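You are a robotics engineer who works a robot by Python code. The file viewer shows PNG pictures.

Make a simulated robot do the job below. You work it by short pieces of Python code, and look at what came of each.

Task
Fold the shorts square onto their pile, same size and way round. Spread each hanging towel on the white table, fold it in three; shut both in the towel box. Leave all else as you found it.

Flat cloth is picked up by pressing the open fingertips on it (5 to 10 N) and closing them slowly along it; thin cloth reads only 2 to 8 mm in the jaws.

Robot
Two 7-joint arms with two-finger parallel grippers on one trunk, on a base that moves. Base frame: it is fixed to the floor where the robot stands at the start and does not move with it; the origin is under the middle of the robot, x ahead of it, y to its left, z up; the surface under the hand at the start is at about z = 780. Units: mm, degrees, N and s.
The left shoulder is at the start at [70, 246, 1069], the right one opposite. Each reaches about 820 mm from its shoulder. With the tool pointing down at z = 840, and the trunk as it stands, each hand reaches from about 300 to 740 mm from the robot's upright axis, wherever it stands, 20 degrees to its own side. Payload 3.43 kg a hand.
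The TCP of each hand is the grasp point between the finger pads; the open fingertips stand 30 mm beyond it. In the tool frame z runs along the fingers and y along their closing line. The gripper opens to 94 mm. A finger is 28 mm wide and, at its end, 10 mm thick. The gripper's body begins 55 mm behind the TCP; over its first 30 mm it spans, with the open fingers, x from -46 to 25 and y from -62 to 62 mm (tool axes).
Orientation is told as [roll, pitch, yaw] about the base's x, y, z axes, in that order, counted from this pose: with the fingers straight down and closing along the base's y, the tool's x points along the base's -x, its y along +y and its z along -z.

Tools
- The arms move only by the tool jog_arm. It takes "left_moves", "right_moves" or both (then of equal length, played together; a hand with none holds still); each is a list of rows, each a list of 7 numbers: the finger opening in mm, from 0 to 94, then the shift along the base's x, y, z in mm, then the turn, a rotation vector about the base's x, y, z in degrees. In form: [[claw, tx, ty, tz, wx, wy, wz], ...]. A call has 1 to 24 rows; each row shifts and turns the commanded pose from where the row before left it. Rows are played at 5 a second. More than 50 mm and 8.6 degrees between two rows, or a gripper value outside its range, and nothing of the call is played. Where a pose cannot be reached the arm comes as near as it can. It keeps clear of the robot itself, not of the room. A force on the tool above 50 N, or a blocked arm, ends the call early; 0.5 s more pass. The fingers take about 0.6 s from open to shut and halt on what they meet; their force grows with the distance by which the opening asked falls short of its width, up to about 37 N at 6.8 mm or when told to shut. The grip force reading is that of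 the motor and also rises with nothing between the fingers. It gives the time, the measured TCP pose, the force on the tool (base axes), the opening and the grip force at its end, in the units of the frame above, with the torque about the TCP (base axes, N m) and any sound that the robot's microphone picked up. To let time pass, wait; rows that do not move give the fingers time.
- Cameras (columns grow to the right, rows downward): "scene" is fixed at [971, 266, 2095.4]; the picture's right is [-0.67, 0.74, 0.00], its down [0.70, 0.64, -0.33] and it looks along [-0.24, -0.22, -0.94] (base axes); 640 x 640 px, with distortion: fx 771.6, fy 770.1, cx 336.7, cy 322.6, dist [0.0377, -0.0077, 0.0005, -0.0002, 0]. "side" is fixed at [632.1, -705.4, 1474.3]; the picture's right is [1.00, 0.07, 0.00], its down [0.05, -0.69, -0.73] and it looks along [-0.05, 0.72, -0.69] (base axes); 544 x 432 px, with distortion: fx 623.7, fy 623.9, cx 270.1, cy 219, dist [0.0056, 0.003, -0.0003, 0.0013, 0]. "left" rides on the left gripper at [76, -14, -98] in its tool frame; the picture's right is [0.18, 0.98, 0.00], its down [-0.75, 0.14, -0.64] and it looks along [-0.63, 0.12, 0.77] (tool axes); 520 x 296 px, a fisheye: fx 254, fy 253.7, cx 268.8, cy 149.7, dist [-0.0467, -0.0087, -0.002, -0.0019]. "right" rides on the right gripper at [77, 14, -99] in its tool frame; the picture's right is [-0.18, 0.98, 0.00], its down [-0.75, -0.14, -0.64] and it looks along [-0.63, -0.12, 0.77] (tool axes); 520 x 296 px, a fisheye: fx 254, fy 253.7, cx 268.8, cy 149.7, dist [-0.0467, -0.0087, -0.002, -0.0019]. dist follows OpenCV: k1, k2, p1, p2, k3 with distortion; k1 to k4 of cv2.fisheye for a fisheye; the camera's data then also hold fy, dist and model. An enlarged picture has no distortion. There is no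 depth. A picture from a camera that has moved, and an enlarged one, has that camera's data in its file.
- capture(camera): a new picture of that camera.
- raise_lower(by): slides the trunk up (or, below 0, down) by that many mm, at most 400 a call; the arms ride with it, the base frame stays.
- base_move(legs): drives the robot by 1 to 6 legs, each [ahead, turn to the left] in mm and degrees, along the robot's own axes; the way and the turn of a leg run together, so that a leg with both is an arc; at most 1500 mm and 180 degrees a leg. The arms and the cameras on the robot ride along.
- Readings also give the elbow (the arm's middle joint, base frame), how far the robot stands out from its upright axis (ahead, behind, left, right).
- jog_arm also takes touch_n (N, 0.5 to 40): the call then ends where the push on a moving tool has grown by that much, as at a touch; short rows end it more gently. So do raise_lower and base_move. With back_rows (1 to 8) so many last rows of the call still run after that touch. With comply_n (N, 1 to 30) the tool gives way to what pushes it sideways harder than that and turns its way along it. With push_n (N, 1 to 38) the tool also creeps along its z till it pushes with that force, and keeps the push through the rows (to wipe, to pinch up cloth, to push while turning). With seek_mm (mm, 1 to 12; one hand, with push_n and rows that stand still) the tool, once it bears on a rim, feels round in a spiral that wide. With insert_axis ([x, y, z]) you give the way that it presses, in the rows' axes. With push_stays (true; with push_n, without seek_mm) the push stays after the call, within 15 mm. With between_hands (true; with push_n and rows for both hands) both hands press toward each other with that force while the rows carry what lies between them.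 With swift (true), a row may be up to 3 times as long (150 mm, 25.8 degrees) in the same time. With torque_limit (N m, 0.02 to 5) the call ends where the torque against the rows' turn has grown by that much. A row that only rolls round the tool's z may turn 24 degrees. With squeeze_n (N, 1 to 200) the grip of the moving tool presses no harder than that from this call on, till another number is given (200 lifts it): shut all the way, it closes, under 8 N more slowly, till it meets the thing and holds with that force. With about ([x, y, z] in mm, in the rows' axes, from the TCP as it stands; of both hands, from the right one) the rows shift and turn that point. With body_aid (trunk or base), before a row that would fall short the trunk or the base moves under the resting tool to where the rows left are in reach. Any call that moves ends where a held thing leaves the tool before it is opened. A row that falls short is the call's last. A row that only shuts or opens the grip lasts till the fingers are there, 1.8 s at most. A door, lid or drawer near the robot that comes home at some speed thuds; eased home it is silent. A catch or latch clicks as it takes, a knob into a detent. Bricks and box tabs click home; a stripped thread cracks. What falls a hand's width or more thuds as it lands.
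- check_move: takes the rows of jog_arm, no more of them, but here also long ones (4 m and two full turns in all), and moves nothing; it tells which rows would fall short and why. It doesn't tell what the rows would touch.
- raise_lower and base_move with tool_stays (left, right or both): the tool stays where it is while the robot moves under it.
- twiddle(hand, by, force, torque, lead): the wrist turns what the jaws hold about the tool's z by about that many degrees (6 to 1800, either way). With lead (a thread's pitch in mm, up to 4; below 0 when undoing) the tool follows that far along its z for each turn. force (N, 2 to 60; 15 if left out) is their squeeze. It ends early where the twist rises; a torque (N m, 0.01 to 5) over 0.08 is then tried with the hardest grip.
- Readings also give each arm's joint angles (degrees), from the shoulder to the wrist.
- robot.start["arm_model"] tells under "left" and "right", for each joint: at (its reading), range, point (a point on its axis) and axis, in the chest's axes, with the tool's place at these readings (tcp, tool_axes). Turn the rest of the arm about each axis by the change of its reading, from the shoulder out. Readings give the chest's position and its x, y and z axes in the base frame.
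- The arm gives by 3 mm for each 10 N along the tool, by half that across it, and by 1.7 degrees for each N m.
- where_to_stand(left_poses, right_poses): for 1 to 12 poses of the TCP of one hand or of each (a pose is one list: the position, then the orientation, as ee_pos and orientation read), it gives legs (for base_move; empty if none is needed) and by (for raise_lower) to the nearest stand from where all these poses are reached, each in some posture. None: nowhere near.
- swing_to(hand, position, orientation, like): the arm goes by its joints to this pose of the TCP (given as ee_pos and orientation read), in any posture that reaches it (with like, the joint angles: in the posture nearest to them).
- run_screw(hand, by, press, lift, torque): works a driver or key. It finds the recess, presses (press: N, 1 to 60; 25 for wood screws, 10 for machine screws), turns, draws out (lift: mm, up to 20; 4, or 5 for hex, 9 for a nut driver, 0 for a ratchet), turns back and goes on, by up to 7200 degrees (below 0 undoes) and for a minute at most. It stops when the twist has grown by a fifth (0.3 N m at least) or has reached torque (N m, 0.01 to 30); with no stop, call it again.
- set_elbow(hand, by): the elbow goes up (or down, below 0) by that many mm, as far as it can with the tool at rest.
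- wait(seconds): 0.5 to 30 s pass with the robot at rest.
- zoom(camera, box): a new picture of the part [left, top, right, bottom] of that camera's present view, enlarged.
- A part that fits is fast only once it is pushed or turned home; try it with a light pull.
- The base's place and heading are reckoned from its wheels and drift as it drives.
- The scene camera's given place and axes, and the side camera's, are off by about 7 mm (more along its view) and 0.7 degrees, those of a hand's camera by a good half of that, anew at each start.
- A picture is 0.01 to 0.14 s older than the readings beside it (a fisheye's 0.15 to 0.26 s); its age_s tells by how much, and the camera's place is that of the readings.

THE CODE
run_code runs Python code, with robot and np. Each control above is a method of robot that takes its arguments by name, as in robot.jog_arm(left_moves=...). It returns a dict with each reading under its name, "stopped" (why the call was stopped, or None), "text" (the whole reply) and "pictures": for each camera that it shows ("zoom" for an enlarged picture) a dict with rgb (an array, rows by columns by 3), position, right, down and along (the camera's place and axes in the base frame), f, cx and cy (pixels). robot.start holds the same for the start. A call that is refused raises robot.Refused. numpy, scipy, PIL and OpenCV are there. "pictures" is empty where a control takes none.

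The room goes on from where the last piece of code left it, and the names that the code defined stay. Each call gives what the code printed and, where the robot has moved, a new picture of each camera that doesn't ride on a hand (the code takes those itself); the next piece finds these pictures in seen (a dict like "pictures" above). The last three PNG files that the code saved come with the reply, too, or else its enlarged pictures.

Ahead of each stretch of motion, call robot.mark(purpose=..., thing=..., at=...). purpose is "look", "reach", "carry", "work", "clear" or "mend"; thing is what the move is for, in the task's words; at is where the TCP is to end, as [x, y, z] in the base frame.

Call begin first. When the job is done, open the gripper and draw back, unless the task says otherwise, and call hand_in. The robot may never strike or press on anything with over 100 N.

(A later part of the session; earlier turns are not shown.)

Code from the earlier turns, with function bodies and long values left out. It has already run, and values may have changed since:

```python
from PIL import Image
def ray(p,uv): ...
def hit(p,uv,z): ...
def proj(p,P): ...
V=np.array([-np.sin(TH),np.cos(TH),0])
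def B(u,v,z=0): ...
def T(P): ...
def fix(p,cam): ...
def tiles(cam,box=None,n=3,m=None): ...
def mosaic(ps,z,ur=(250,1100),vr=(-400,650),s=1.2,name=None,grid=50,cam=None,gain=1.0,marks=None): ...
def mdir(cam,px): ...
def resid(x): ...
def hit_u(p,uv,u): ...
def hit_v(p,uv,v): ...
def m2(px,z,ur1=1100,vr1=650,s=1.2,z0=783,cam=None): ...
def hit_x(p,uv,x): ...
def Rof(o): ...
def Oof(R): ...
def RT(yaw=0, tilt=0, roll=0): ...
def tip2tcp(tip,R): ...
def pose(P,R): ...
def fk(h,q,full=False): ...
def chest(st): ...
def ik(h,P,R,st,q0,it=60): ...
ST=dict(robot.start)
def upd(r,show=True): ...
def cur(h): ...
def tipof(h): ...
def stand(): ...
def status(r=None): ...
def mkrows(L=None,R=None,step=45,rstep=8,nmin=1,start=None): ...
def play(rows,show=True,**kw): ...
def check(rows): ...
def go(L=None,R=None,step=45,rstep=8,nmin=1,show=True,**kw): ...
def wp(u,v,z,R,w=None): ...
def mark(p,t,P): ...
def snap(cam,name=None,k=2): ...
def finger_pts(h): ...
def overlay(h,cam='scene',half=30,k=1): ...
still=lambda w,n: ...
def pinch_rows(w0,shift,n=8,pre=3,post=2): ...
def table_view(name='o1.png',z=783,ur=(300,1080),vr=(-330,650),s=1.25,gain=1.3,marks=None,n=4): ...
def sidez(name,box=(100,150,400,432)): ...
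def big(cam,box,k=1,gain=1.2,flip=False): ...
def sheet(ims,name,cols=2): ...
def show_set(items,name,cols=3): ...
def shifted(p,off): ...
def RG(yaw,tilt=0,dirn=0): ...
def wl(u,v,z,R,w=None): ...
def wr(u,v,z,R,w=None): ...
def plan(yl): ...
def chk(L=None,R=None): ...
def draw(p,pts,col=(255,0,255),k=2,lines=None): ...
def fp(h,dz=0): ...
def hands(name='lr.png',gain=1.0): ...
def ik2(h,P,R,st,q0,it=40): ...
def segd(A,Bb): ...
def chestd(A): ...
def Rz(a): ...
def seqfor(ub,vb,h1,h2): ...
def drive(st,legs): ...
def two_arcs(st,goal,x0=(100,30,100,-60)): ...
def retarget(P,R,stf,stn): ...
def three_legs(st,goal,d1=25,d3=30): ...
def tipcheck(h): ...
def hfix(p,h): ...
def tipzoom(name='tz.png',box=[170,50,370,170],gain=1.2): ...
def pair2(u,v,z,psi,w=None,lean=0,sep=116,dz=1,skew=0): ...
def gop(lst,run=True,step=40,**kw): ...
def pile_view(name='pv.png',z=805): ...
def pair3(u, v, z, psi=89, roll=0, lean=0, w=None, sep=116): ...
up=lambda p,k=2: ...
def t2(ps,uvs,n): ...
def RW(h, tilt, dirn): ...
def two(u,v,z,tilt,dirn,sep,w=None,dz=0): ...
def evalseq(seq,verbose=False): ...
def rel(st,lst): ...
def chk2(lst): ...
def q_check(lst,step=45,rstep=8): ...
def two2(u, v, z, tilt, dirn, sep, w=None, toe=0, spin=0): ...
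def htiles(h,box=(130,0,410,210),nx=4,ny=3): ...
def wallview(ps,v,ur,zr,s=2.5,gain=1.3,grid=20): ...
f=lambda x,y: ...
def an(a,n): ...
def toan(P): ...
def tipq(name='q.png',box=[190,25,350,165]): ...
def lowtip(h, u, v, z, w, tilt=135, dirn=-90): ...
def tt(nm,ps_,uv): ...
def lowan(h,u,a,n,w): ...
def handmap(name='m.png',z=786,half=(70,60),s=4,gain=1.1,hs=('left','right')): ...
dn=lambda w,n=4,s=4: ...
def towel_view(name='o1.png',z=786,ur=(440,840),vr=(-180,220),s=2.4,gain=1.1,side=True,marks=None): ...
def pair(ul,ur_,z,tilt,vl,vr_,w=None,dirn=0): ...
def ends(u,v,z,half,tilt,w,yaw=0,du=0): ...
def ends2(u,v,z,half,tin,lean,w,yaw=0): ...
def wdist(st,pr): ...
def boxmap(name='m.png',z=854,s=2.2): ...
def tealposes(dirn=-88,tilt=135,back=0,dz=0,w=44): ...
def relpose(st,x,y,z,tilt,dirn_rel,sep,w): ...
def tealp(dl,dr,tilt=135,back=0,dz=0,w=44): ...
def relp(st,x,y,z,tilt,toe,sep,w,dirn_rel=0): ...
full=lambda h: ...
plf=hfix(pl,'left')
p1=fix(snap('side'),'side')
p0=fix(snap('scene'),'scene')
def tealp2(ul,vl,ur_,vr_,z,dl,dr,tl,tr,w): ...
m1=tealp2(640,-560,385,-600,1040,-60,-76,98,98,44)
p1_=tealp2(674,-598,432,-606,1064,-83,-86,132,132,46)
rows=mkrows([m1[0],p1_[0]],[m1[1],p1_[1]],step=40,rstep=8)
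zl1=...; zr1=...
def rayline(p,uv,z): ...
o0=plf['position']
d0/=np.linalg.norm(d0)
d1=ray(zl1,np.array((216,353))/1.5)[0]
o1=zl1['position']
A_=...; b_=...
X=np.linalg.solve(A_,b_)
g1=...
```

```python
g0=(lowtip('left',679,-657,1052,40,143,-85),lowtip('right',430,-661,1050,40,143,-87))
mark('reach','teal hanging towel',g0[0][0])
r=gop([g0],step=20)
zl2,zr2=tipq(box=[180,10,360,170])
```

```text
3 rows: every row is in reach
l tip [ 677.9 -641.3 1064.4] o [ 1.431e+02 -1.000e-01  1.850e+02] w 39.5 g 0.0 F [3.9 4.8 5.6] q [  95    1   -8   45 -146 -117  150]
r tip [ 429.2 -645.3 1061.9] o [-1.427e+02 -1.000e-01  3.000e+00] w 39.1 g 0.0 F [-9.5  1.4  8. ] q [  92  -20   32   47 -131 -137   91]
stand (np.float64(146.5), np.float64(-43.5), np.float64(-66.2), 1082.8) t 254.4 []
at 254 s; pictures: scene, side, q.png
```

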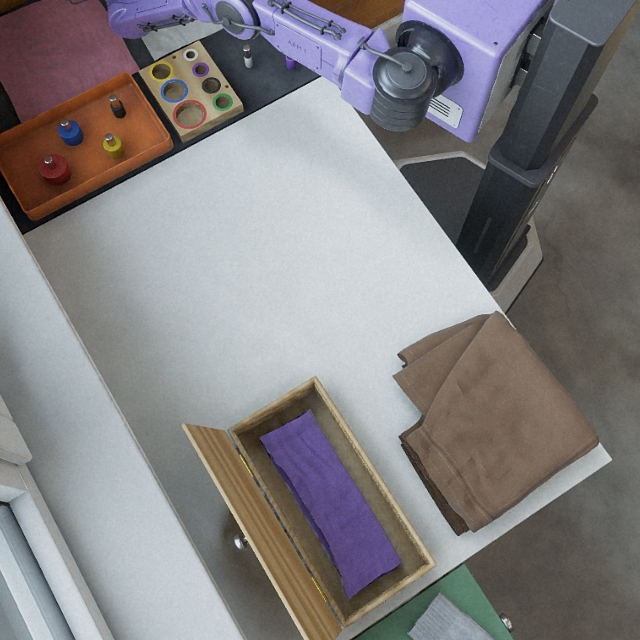

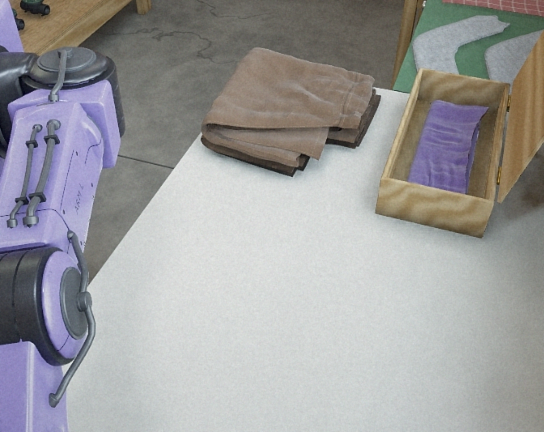

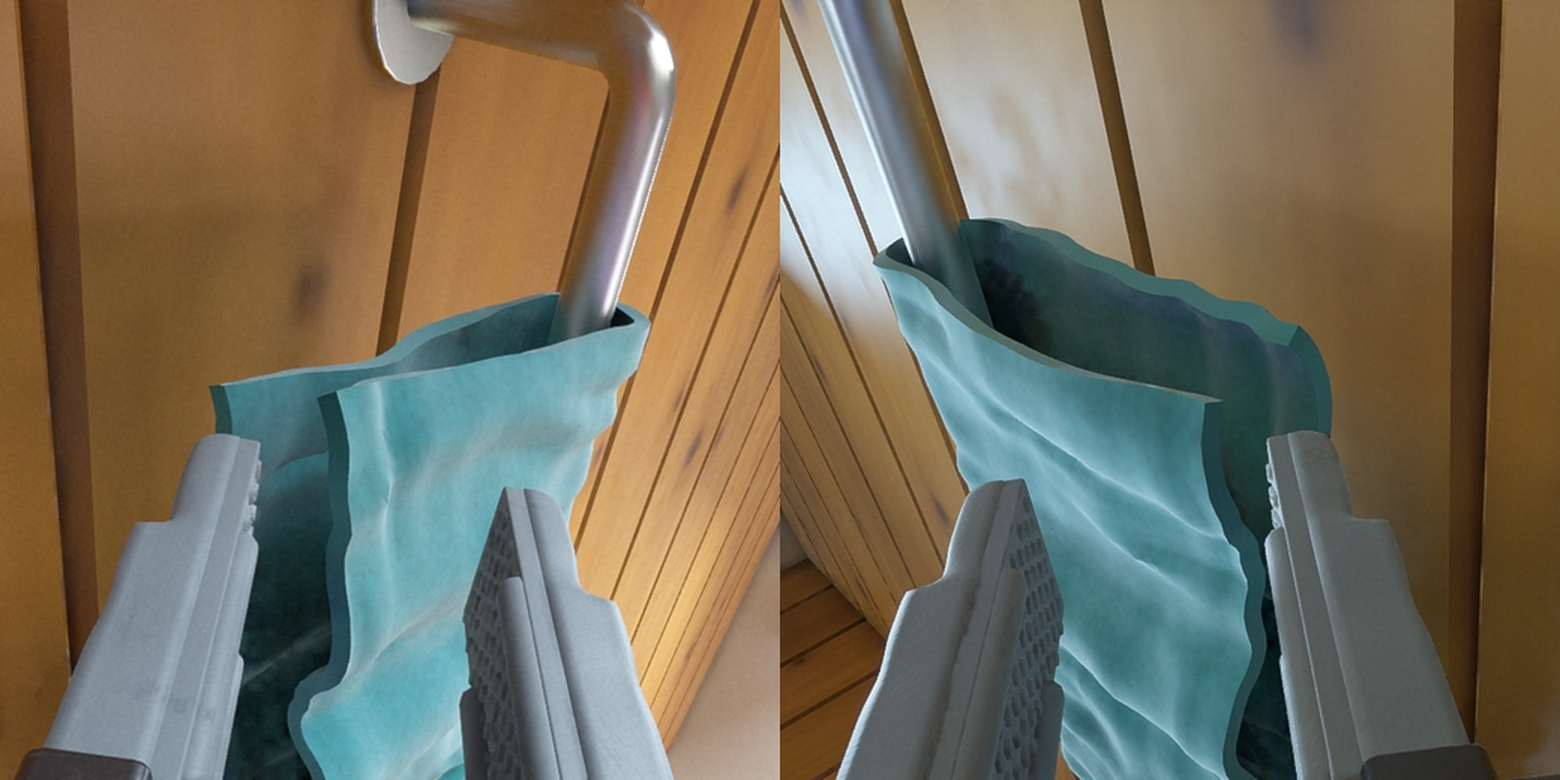

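```python
def intool(h,X):
    P,R=cur(h); n=R[:,1]*np.sign(R[2,1]); d=X-(P+30*R[:,2]-n*ST[h+'_width']/2); return 'out %.1f ahead %.1f above lower pad %.1f'%(d@R[:,0],d@R[:,2],d@n)
for h,nm,ps_,uv in (('left','front',[zl1,zl2],[(216,353),(327,395)]),('left','back',[zl1,zl2],[(144,353),(216,385)]),('right','front',[zr1,zr2],[(553,332),(433,402)]),('right','back',[zr1,zr2],[(592,280),(513,335)])):
    X=tt(h+' '+nm,ps_,uv); print('   ',intool(h,X))
for h,z_,q in (('left',zl2,[(330,450),(331,520),(326,560),(326,600)]),('right',zr2,[(444,450),(450,500),(475,540),(482,570),(484,630)])):
    print(h,[intool(h,hit(z_,np.array(a)/1.5,1066).reshape(3)) for a in q])
```

```text
left front [ 694.4 -660.6 1073.4] [ 694.4 1226.2  291.9] [0.5, 0.5]
    out 14.7 ahead 19.7 above lower pad 8.6
left back [ 688.7 -685.1 1071. ] [ 688.7 1241.8  272.9] [0.2, 0.2]
    out 6.9 ahead 32.1 above lower pad -11.9
right front [ 415.2 -665.2 1069.6] [ 415.2 1226.7  286. ] [0.0, 0.0]
    out 15.0 ahead 17.8 above lower pad 9.0
right back [ 416.2 -691.2 1077.2] [ 416.2 1250.4  273. ] [0.1, 0.1]
    out 15.4 ahead 39.6 above lower pad -7.1
left ['out 9.4 ahead 9.2 above lower pad 10.2', 'out -3.2 ahead 7.6 above lower pad 12.3', 'out -11.6 ahead 7.3 above lower pad 12.7', 'out -19.8 ahead 6.4 above lower pad 13.9']
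right ['out 8.0 ahead 13.7 above lower pad 8.4', 'out -1.8 ahead 13.4 above lower pad 8.8', 'out -12.6 ahead 16.0 above lower pad 5.4', 'out -19.9 ahead 16.3 above lower pad 4.9', 'out -33.9 ahead 15.3 above lower pad 6.2']
at 254 s; pictures: none, as the robot has not moved
```

```python
def rel_tool(h,out,ahead,up,w):
    P,R=cur(h); n=R[:,1]*np.sign(R[2,1]); return (P+out*R[:,0]+ahead*R[:,2]+up*n,R,w)
seq=[(rel_tool('left',-2,8,-2.5,40),rel_tool('right',-2,7,-6,40)),(rel_tool('left',-3,38,-2.5,40),rel_tool('right',-3,37,-6,40))]
mark('reach','teal hanging towel',seq[-1][0][0])
r=gop(seq,step=12)
zl3,zr3=tipq(box=[180,10,360,170])
```

```text
4 rows: every row is in reach
l tip [ 676.3 -665.7 1093. ] o [143.   0. 185.] w 39.5 g 0.1 F [4.2 4.9 5.7] q [  93   -2  -15   36 -144 -107  147]
r tip [ 434. -672. 1088.] o [-1.427e+02 -1.000e-01  3.000e+00] w 39.1 g 0.0 F [-9.7  1.4  7.8] q [  93  -22   27   40 -133 -126   86]
stand (np.float64(146.5), np.float64(-43.4), np.float64(-66.2), 1085.1) t 255.9 []
at 256 s; pictures: scene, side, q.png
```

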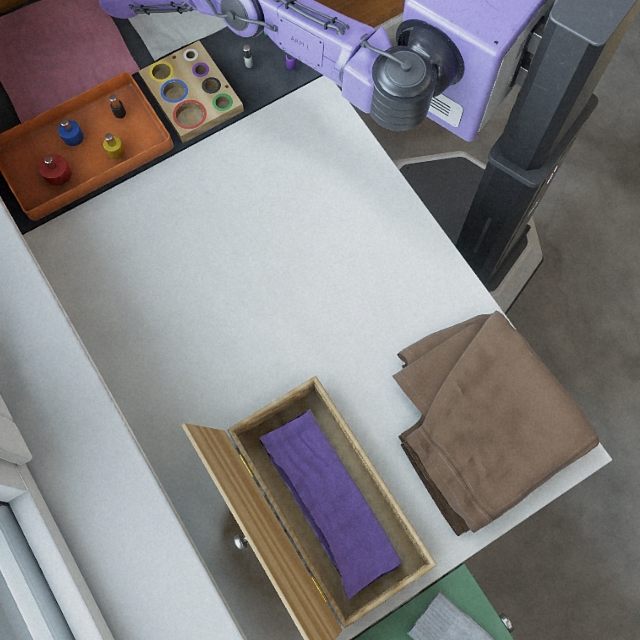

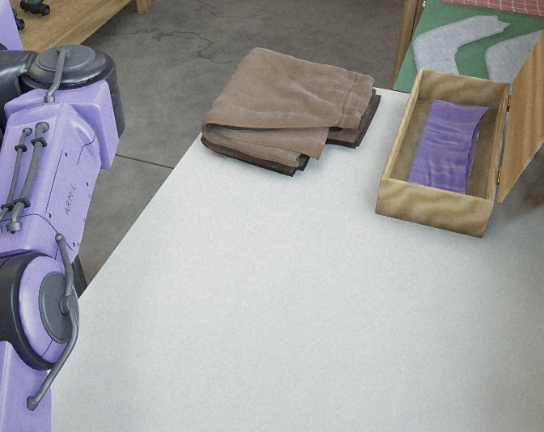

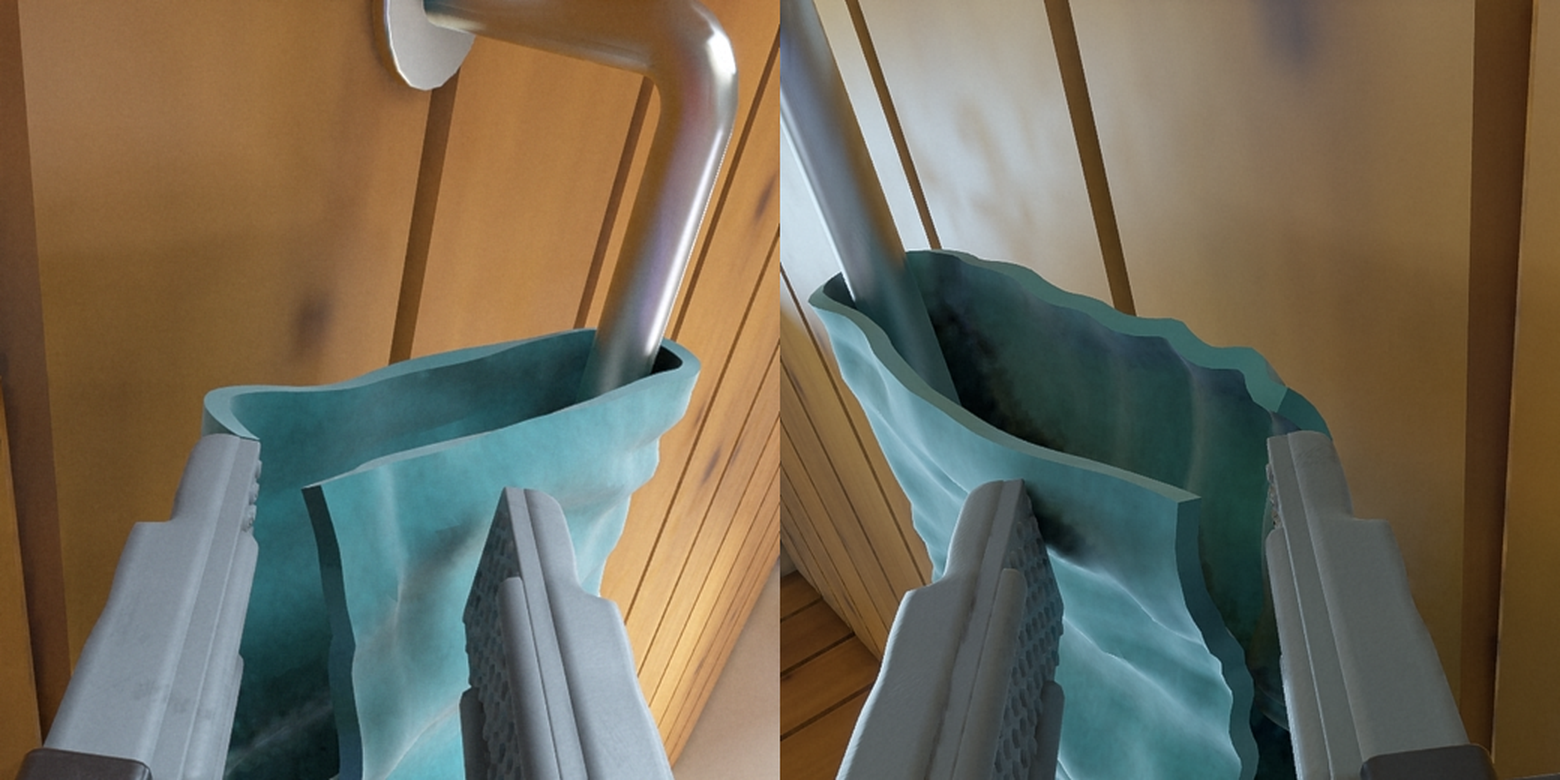

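```python
mark('reach','teal hanging towel',cur('left')[0]+B(0,7,3))
d=B(0,7,3)/4
rw=[[float(w)]+[float(a) for a in d]+[0,0,0] for w in (30,20,10,0)]+still(0,2)
r=play({'left':rw,'right':rw})
zl4,zr4=tipq(box=[190,15,350,155])
```

```text
l tip [ 677.3 -658.6 1096.7] o [ 1.43e+02 -1.00e-01  1.85e+02] w 3.6 g 9.8 F [3.7 5.  5.2] q [  96   -2  -14   41 -143 -110  148]
r tip [ 433.4 -665.1 1091.3] o [-142.6    0.     3. ] w 3.2 g 11.2 F [-9.7  0.9  7.9] q [  95  -21   28   44 -132 -129   86]
stand (np.float64(146.5), np.float64(-43.4), np.float64(-66.2), 1085.1) t 257.2 []
at 257 s; pictures: scene, side, q.png
```

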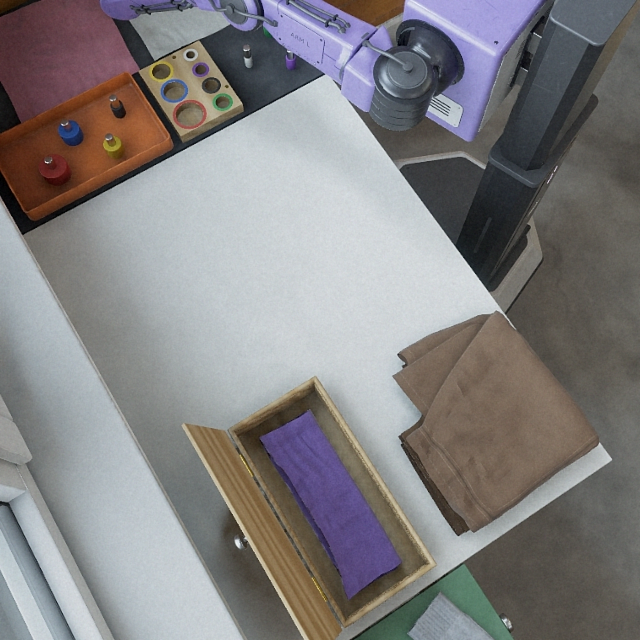

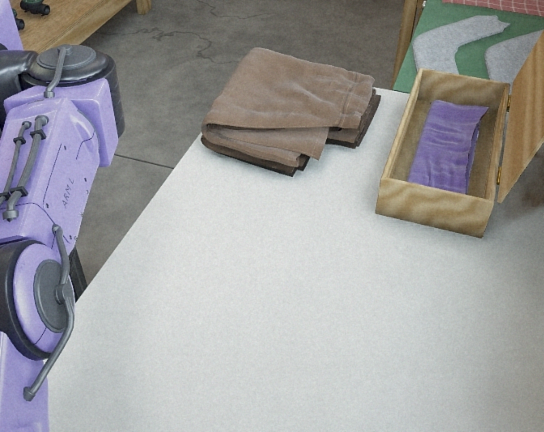

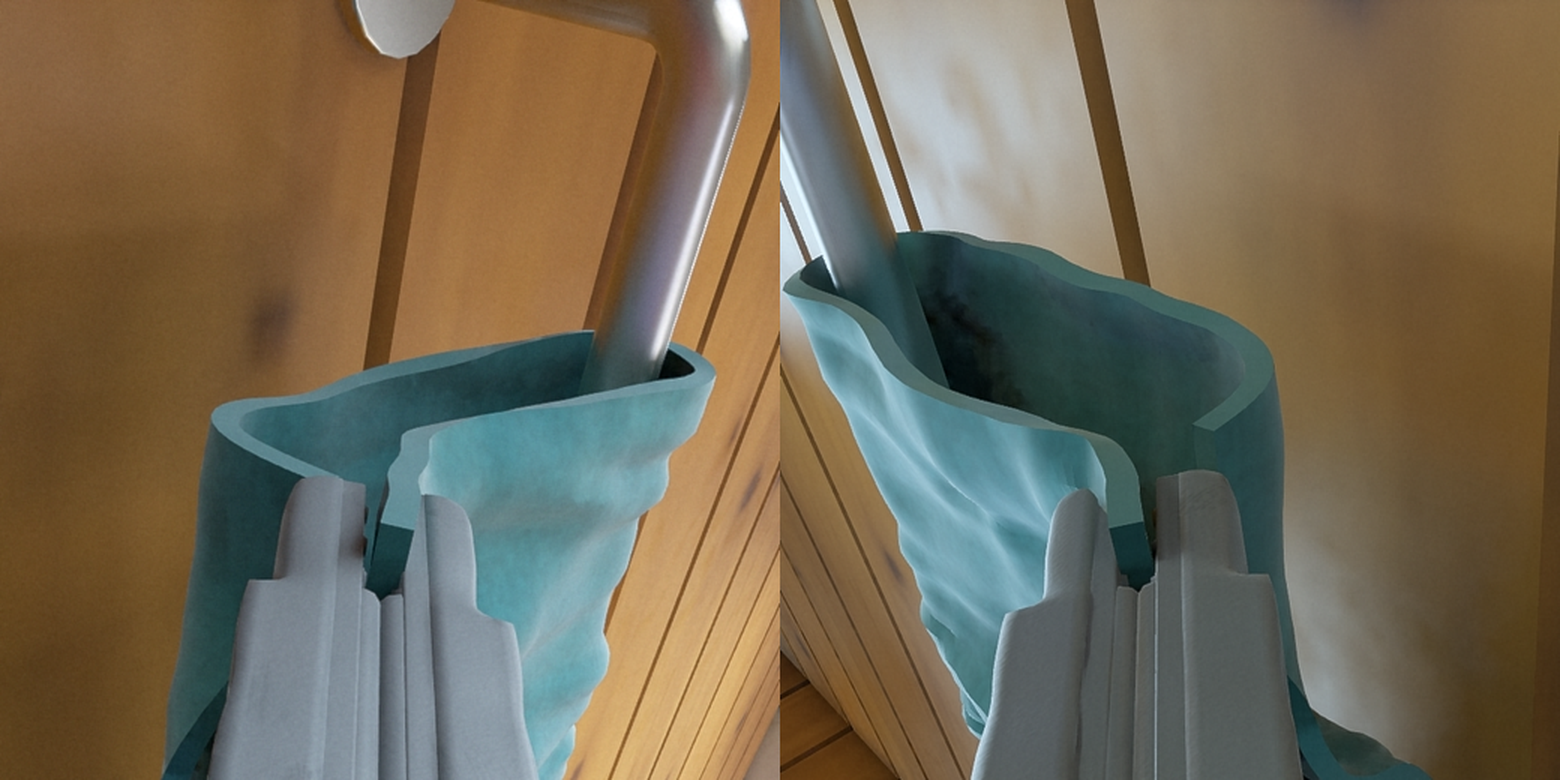

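```python
a1=(wp(672,-622,1085,RW('left',125,-78),0),wp(427,-635,1083,RW('right',125,-84),0))
a2=(wp(655,-560,1085,RW('left',95,-68),0),wp(411,-600,1085,RW('right',95,-80),0))
st=stand(); stH=st[:3]+(st[3]+170,)
b1=two(470,-500,1225,60,-74,251,0); b2=relpose(st,490,0,1190,38,0,252,0)
print(evalseq([(st,a1),(st,a2),(stH,b1),(stH,b2)],True))
low=lambda pr:tuple((x[0]-[0,0,170],x[1],x[2]) for x in pr)
t=q_check([a1,a2,low(b1),low(b2)],step=35)
if 'every row' in t:
    mark('carry','teal towel',b2[0][0])
    r=gop([a1,a2],step=35)
    r=upd(robot.raise_lower(by=170)); pl,pr=hands()
```

```text
(np.float64(146.5), np.float64(-43.4), np.float64(-66.2), 1085.1) [ 118.   -9.  -16.   81. -144. -108.  146.] [ 109.  -14.   42.   73. -122. -133.   87.] [0, 0] 202 204 elbow z 1194.0 1153.0
(np.float64(146.5), np.float64(-43.4), np.float64(-66.2), 1085.1) [ 147.  -21.  -14.  114. -161.  -71.  135.] [ 123.   -2.   57.   97. -109. -116.   71.] [0, 0] 175 150 elbow z 1298.0 1230.0
(np.float64(146.5), np.float64(-43.4), np.float64(-66.2), 1255.1) [ 168.   55.   21.  131. -111.  -43.   -0.] [ 129.   18.   72.  116.  -86. -102.   50.] [0, 0] 251 150 elbow z 1420.0 1427.0
(np.float64(146.5), np.float64(-43.4), np.float64(-66.2), 1255.1) [162.  30.  40. 128. -67. -57.   7.] [126.  48.  75. 128. -73. -93.  19.] [0, 0] 252 150 elbow z 1497.0 1376.0
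(0, 175, 150)
16 rows: left hand would fall short: row 8, 9, 10, 11, 12, 15 (row 8: the arm would meet the robot's body; short by 18.0 mm and 6.0 degrees; another posture of the arm reaches the last pose; with body_aid the robot looks for a place from which the rows are in reach)
at 257 s; pictures: scene, side
```

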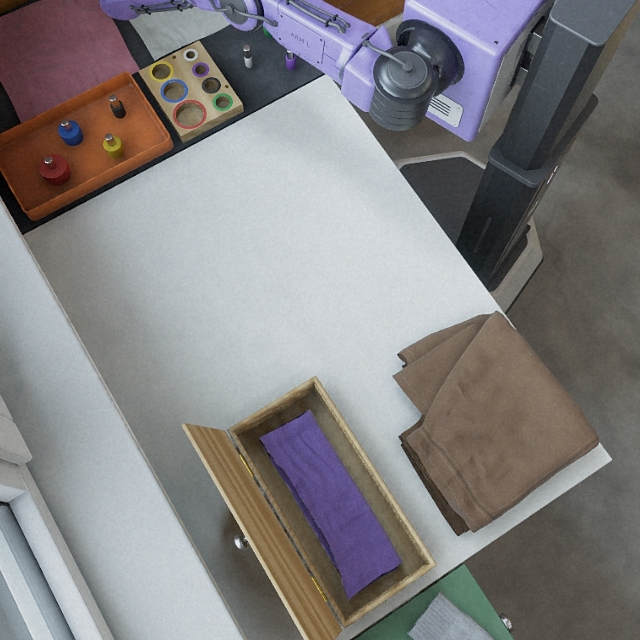

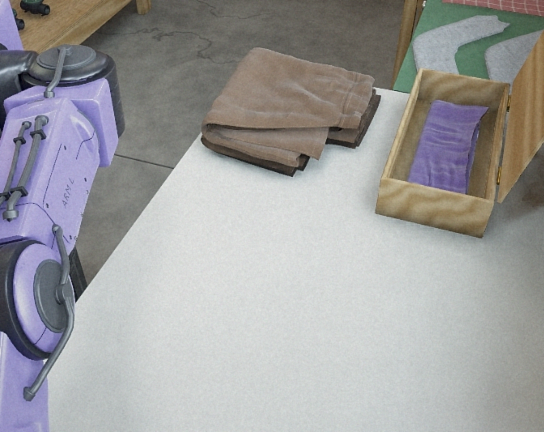

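```python
a2=(wp(662,-590,1070,RW('left',100,-70),0),wp(416,-612,1070,RW('right',100,-82),0))
for b1,b2 in ((two(500,-520,1190,58,-76,251,0),relpose(st,520,30,1170,34,0,252,0)),
              (two(510,-530,1185,55,-78,251,0),relpose(st,510,60,1170,28,-4,252,0)),
              (two(500,-540,1190,62,-76,251,0),relpose(st,530,40,1170,36,-4,252,0))):
    print([T(x[0]).round() for x in b2],wdist(stH,b1),wdist(stH,b2)); q_check([a1,a2,low(b1),low(b2)],step=35)
```

```text
[array([ 492., -441., 1195.]), array([ 262., -543., 1195.])] [352, 420] [353, 373]
17 rows: left hand would fall short: row 8, 9, 10, 11, 12, 13, 14, 15, 16, 17 (row 8: the arm would meet the robot's body; short by 4.0 mm and 2.0 degrees; another posture of the arm reaches the last pose; with body_aid the robot looks for a place from which the rows are in reach)
[array([ 521., -430., 1196.]), array([ 284., -515., 1196.])] [379, 440] [367, 394]
17 rows: left hand would fall short: row 8, 9, 10, 11, 12, 13, 14, 15, 16, 17 (row 8: the arm would meet the robot's body; short by 5.0 mm and 2.0 degrees; another posture of the arm reaches the last pose; with body_aid the robot looks for a place from which the rows are in reach)
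[array([ 510., -453., 1194.]), array([ 272., -538., 1194.])] [361, 422] [360, 376]
16 rows: left hand would fall short: row 8, 9, 10, 11, 12, 13, 14, 15, 16 (row 8: joint 5 at its end (1 is at the shoulder); short by 5.0 mm and 2.0 degrees; another posture of the arm reaches the last pose; with body_aid the robot looks for a place from which the rows are in reach)
at 257 s; pictures: scene, side
```

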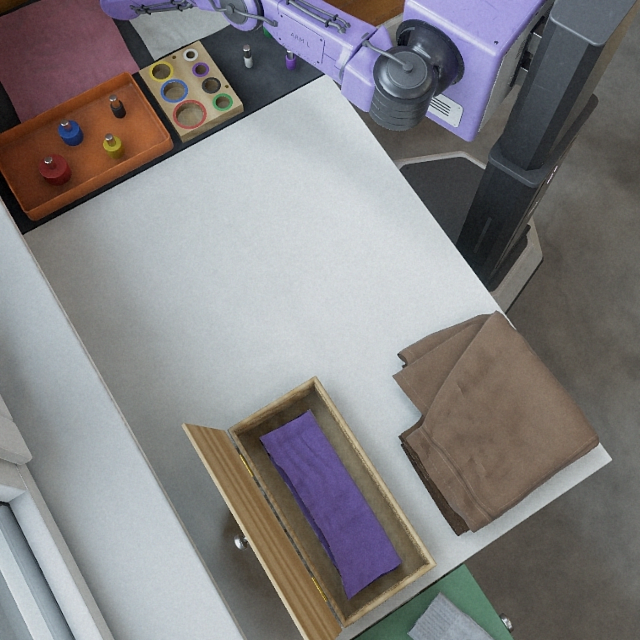

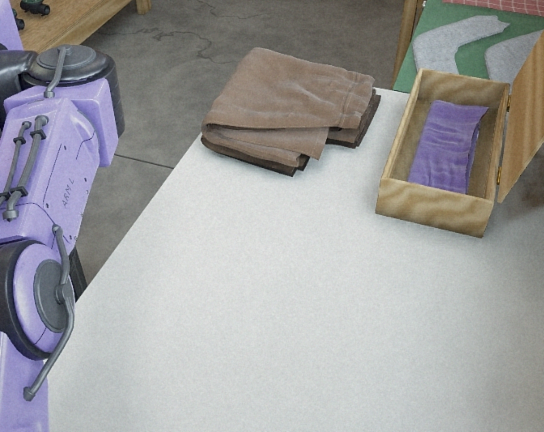

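```python
def tw(u,v,z,tilt,dirn,sep,dl,dr,w=0):
    d=Rz(dirn)@V; c=B(u,v,z); return tuple((tip2tcp(c+s*d*sep/2,RW(h,tilt,dd)),RW(h,tilt,dd),w) for h,s,dd in (('left',1,dl),('right',-1,dr)))
a1=tw(549,-628,1085,126,-87,245,-74,-84)
for dl in (-60,-52):
  a2=tw(540,-596,1072,102,-85,248,dl,-80)
  for b1,b2 in ((tw(500,-525,1195,62,-76,251,dl,-74),relpose(st,520,30,1175,34,0,252,0)),
              (tw(490,-530,1190,62,-74,251,dl,-72),relpose(st,510,60,1170,28,-2,252,0))):
    print(dl,wdist(stH,b1),wdist(stH,b2),end=' '); q_check([a1,a2,low(b1),low(b2)],step=35)
```

```text
-60 [345, 411] [354, 374] 17 rows: every row is in reach
-60 [341, 401] [363, 395] 18 rows: left hand would fall short: row 15 (row 15: joint 1 at its end (1 is at the shoulder); short by 15.0 mm and 6.0 degrees; another posture of the arm reaches the last pose; with body_aid the robot looks for a place from which the rows are in reach)
-52 [352, 411] [354, 374] 18 rows: every row is in reach
-52 [349, 401] [363, 395] 19 rows: every row is in reach
at 257 s; pictures: scene, side
```

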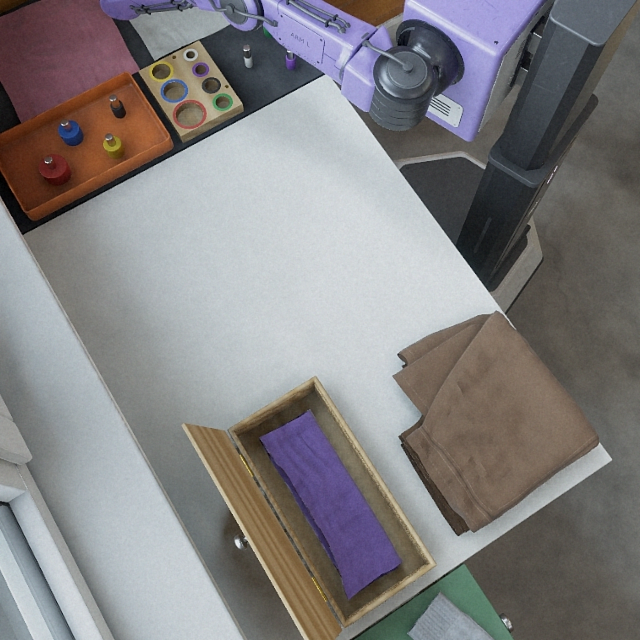

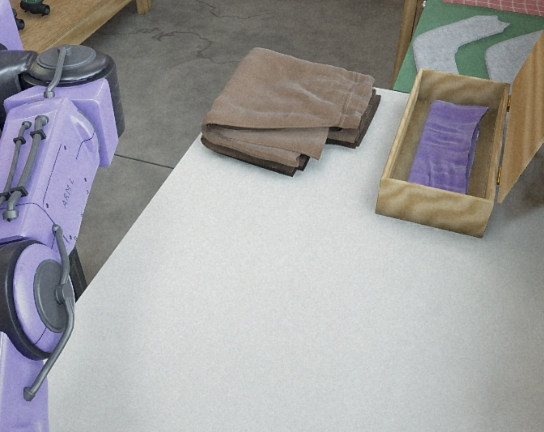

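```python
dl=-56
a2=tw(540,-596,1072,102,-85,248,dl,-80); b1=tw(500,-525,1195,62,-76,251,dl,-74); b2=relpose(st,520,30,1178,34,0,252,0)
if 'every row' in q_check([a1,a2,low(b1),low(b2)],step=35):
    mark('carry','teal towel',b2[0][0])
    r=gop([a1,a2],step=35)
    if not r['stopped']:
        r=upd(robot.raise_lower(by=170))
        r=gop([b1,b2],step=35)
    pl,pr=hands()
```

```text
17 rows: every row is in reach
7 rows: every row is in reach
l tip [ 663.6 -585.3 1070.8] o [ 101.9    0.4 -146.1] w 3.4 g 8.8 F [3.7 4.7 5.3] q [ 140  -11   -3  105 -139  -78  112]
r tip [ 416.5 -606.7 1072. ] o [-1.022e+02 -1.000e-01  9.900e+00] w 3.2 g 10.8 F [-7.8 -0.   6.3] q [ 117   -4   55   93 -116 -122   76]
stand (np.float64(146.7), np.float64(-43.5), np.float64(-66.2), 1084.4) t 259.2 []
l tip [ 663.7 -586.  1240.8] o [ 102.     0.4 -146.2] w 3.4 g 9.1 F [3.4 4.6 4.8] q [ 140  -11   -3  105 -139  -78  112]
r tip [ 416.5 -606.8 1240.7] o [-1.023e+02 -1.000e-01  9.900e+00] w 3.2 g 11.3 F [-8.   0.4  5.6] q [ 117   -4   54   93 -115 -122   76]
stand (np.float64(146.6), np.float64(-43.6), np.float64(-66.2), 1254.6) t 261.9 []
10 rows: every row is in reach
l tip [ 498.8 -455.  1177.9] o [  34.    0. -156.] w 3.4 g 9.4 F [1.5 2.1 1.4] q [167  20  27 122 -55 -42 -13]
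r tip [ 269.6 -557.7 1179.5] o [-34.1  -0.1  23.8] w 3.2 g 11.0 F [-1.6 -1.   1.3] q [121  40  77 118 -71 -93  17]
stand (np.float64(146.8), np.float64(-43.2), np.float64(-66.2), 1254.6) t 264.8 []
at 265 s; pictures: scene, side, lr.png
```

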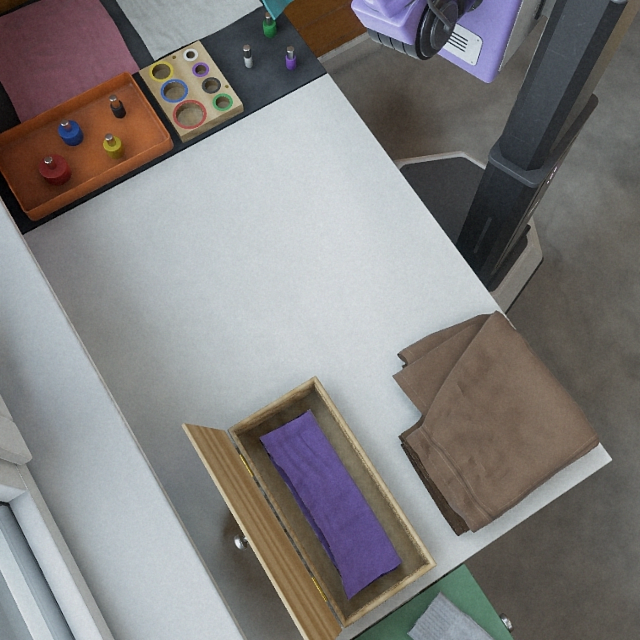

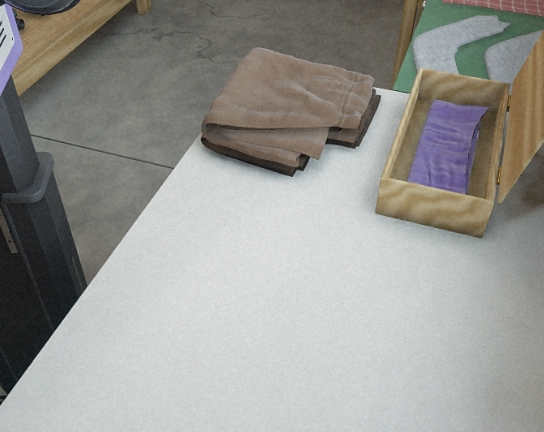

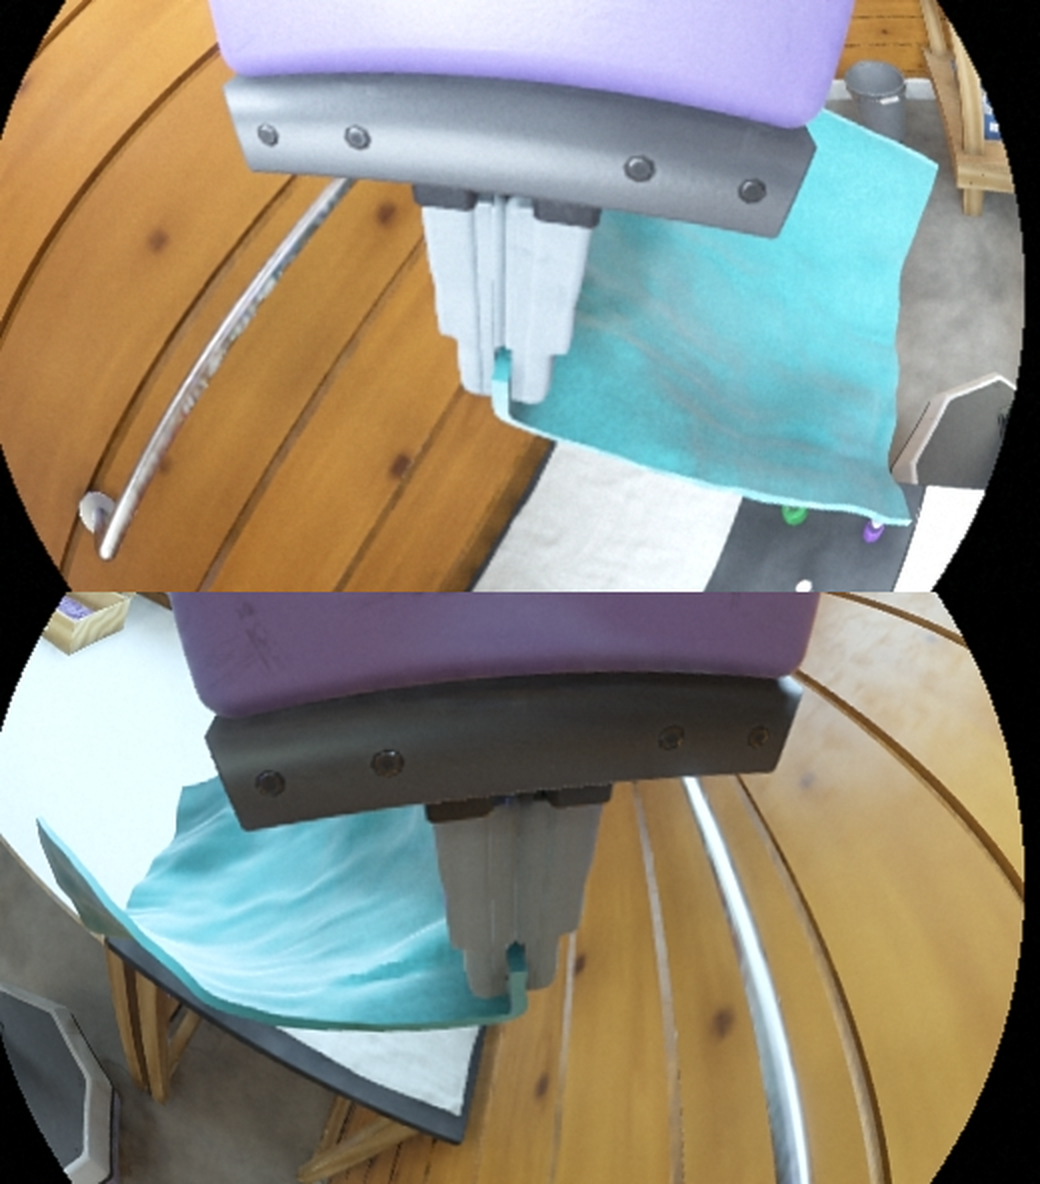

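```python
legs=[[-200,15],[190,53]]; print(drive(stand(),legs)[[9,-1]])
mark('carry','teal towel',B(730,205,1200))
r=upd(robot.base_move(legs=legs)); pl,pr=hands()
```

```text
[[ 43.19265083 127.20415326 -51.2       ]
 [209.72040979  50.60994193   1.8       ]]
l tip [ 729.   196.9 1178.2] o [ 33.9   0.  -90.5] w 3.4 g 8.2 F [-1.5  1.7  1.5] q [167  20  27 122 -55 -42 -13]
r tip [ 727.   -54.3 1178.8] o [-34.   -0.1  89.7] w 3.2 g 10.6 F [ 0.3 -2.2  1.6] q [121  40  76 118 -71 -92  16]
stand (np.float64(208.4), np.float64(47.6), np.float64(-0.7), 1254.6) t 269.3 []
at 269 s; pictures: scene, side, lr.png
```

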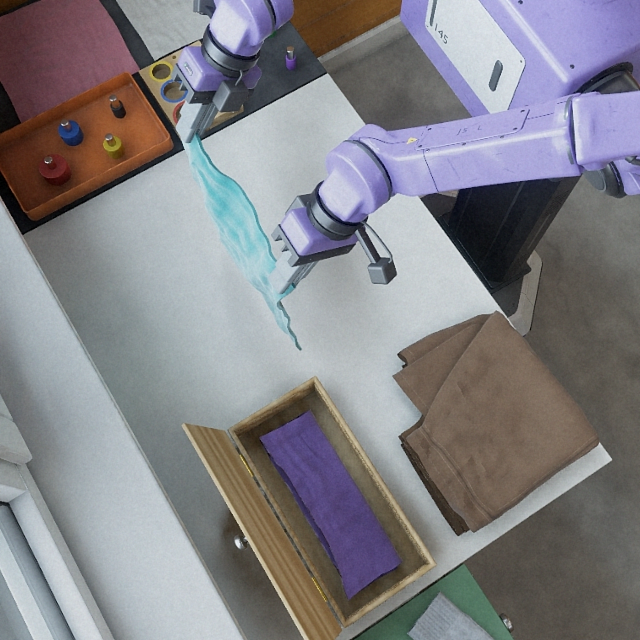

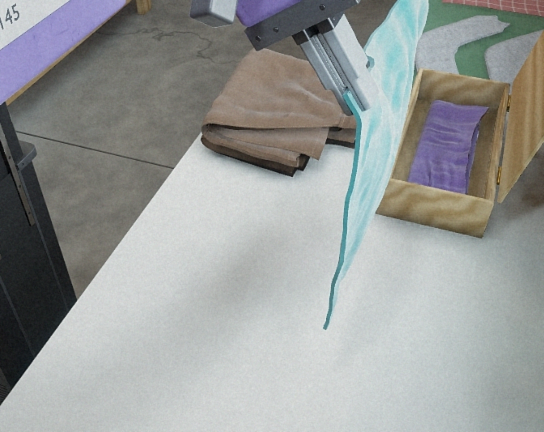

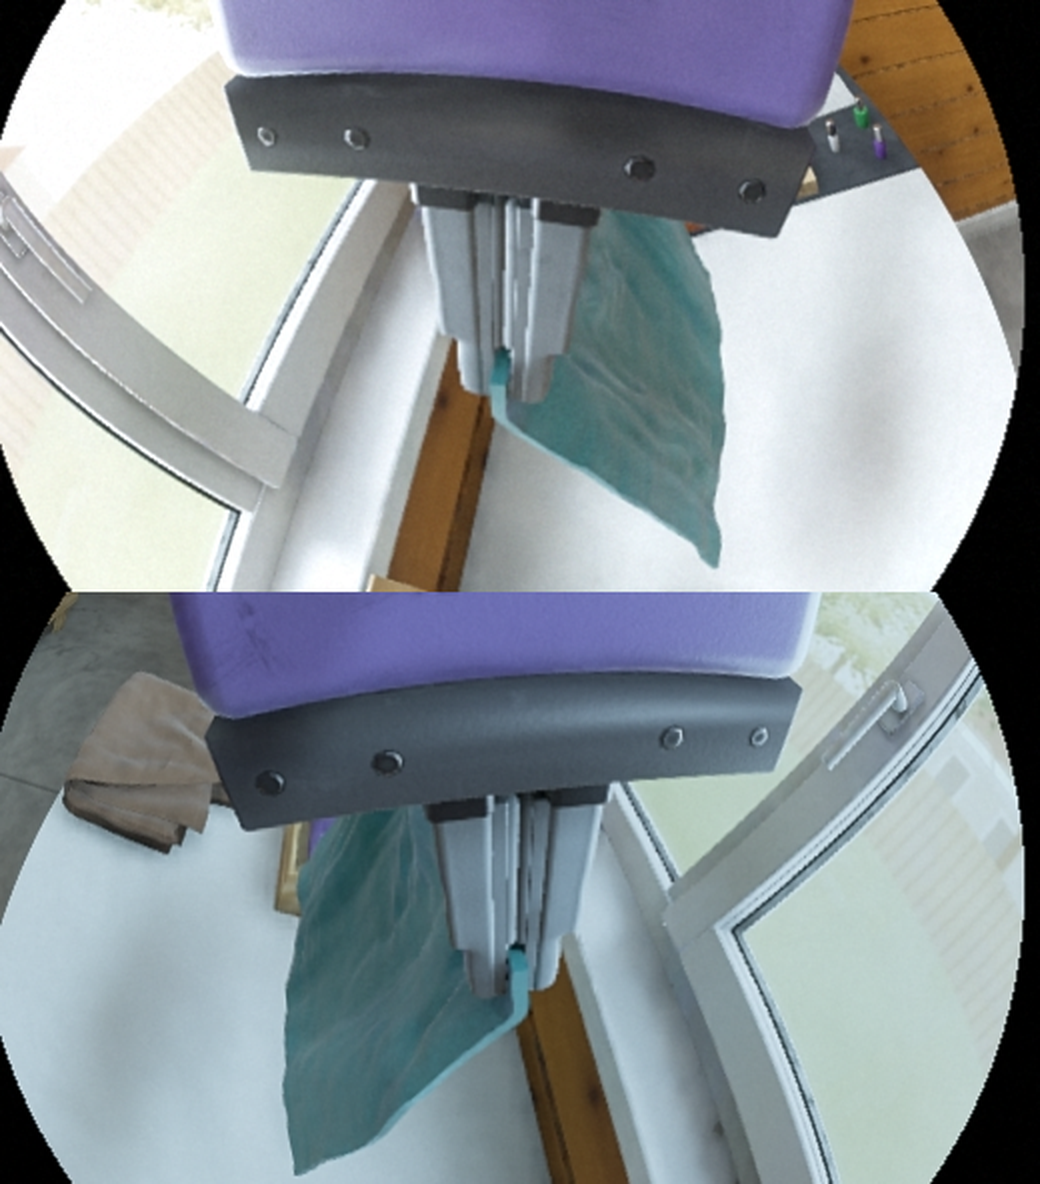

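```python
seq=[two(785,50,1125,40,0,252,0),two(815,42,1078,42,0,252,0),two(770,42,1035,43,0,252,0),two(550,42,830,46,0,253,0),two(500,42,796,46,0,253,0)]
print(evalseq([(stand(),x) for x in seq],True))
mark('work','spread teal towel on the white table',seq[-1][0][0])
r=gop(seq,step=32)
towel_view(s=2.2,ur=(420,820),vr=(-170,230))
```

```text
(np.float64(208.4), np.float64(47.6), np.float64(-0.7), 1254.6) [156.   6.  22. 116. -77. -27.   6.] [112.  42.  73. 114. -92. -83.  12.] [0, 0] 252 176 elbow z 1508.0 1335.0
(np.float64(208.4), np.float64(47.6), np.float64(-0.7), 1254.6) [147.  -0.  20. 110. -97. -23.  25.] [ 106.   41.   70.  110. -103.  -76.   11.] [0, 0] 252 176 elbow z 1482.0 1311.0
(np.float64(208.4), np.float64(47.6), np.float64(-0.7), 1254.6) [ 142.    6.   24.  120. -116.  -36.   49.] [ 104.   43.   66.  119. -112.  -78.   22.] [0, 0] 252 176 elbow z 1468.0 1297.0
(np.float64(208.4), np.float64(47.6), np.float64(-0.7), 1254.6) [  94.   -2.   23.  130. -129. -103.  107.] [  69.   37.   45.  131. -152. -107.   68.] [0, 0] 253 108 elbow z 1250.0 1148.0
(np.float64(208.4), np.float64(47.6), np.float64(-0.7), 1254.6) [  81.   -3.   22.  127. -126. -115.  113.] [  62.   31.   40.  127. -154. -115.   78.] [0, 0] 253 106 elbow z 1184.0 1114.0
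(0, 252, 106)
19 rows: every row is in reach
l tip [499.5 167.8 796.2] o [ 46.2   0.  -89.9] w 3.4 g 9.1 F [-1.4  2.2  2.8] q [  84  -10   19  126 -123 -113  119]
r tip [500.5 -84.9 795.9] o [-45.7  -0.1  90. ] w 3.2 g 11.0 F [ 0.2 -3.1  2.7] q [  64   29   38  127 -152 -115   81]
stand (np.float64(207.8), np.float64(47.1), np.float64(-0.7), 1255.0) t 274.7 []
at 275 s; pictures: scene, side, o1.png
```

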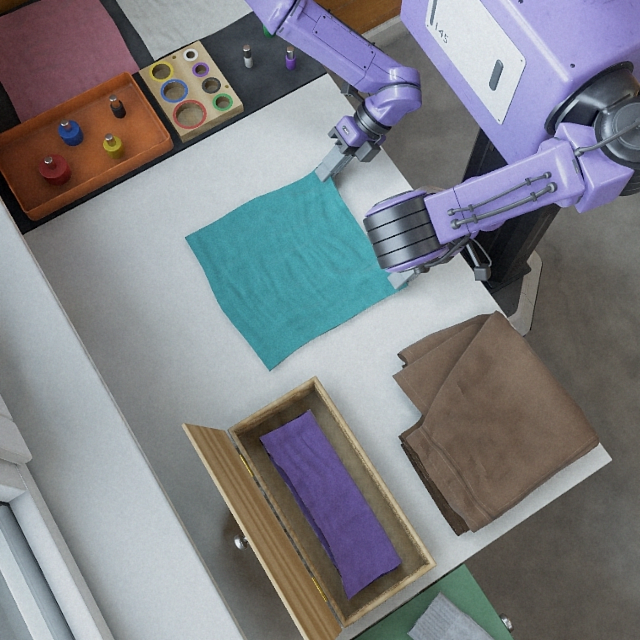

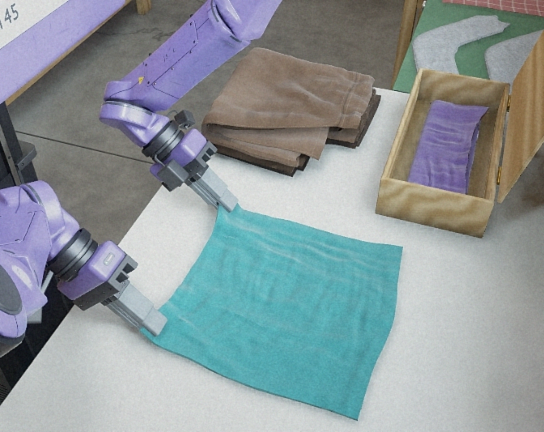

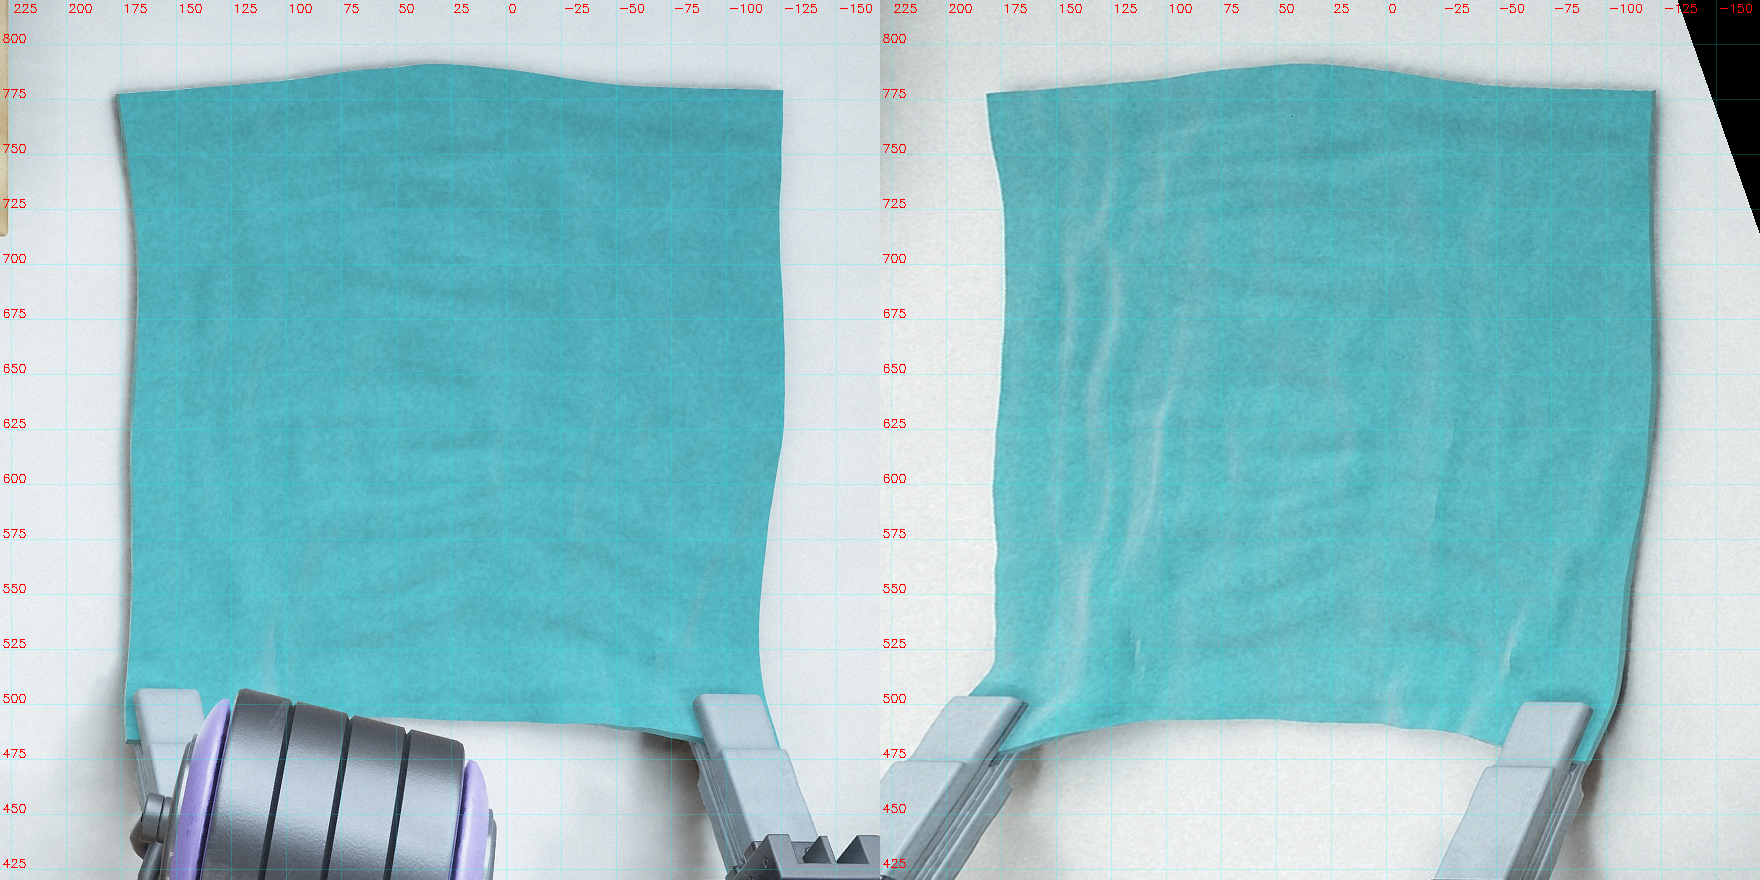

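```python
OFF=B(3,-10,3)
mark('clear','teal towel',two(472,42,838,42,0,253,30)[0][0])
hov=pair(759,763,806,-5,161,-89,44)
seq=[two(497,42,803,46,0,253,20),two(472,42,836,42,0,253,30),two(615,39,872,22,0,250,44),hov]
rows=mkrows([a for a,b in seq],[b for a,b in seq],step=40)
rows={h:[[12.,0,0,3.,0,0,0]]+[v[0][:3]+[v[0][3]-3]+v[0][4:]]+v[1:] for h,v in rows.items()}
if 'every row' in check(rows):
    r=play(rows); towel_view(s=2.2,ur=(420,820),vr=(-170,230)); handmap()
```

```text
13 rows: every row is in reach
l tip [757.9 161.1 806. ] o [ -5.2   0.1 -90.1] w 44.5 g 0.0 F [ 0.1  0.3 -0.4] q [ 92   8  39  63 -39 -60 -35]
r tip [762.  -88.1 805.8] o [ 5.1  0.1 90.2] w 44.3 g 0.1 F [-0.2  0.2  0.3] q [ 82  17  60  61 -57 -73 -29]
stand (np.float64(207.8), np.float64(47.7), np.float64(-0.7), 1254.7) t 278.0 []
at 278 s; pictures: scene, side, o1.png, m.png
```

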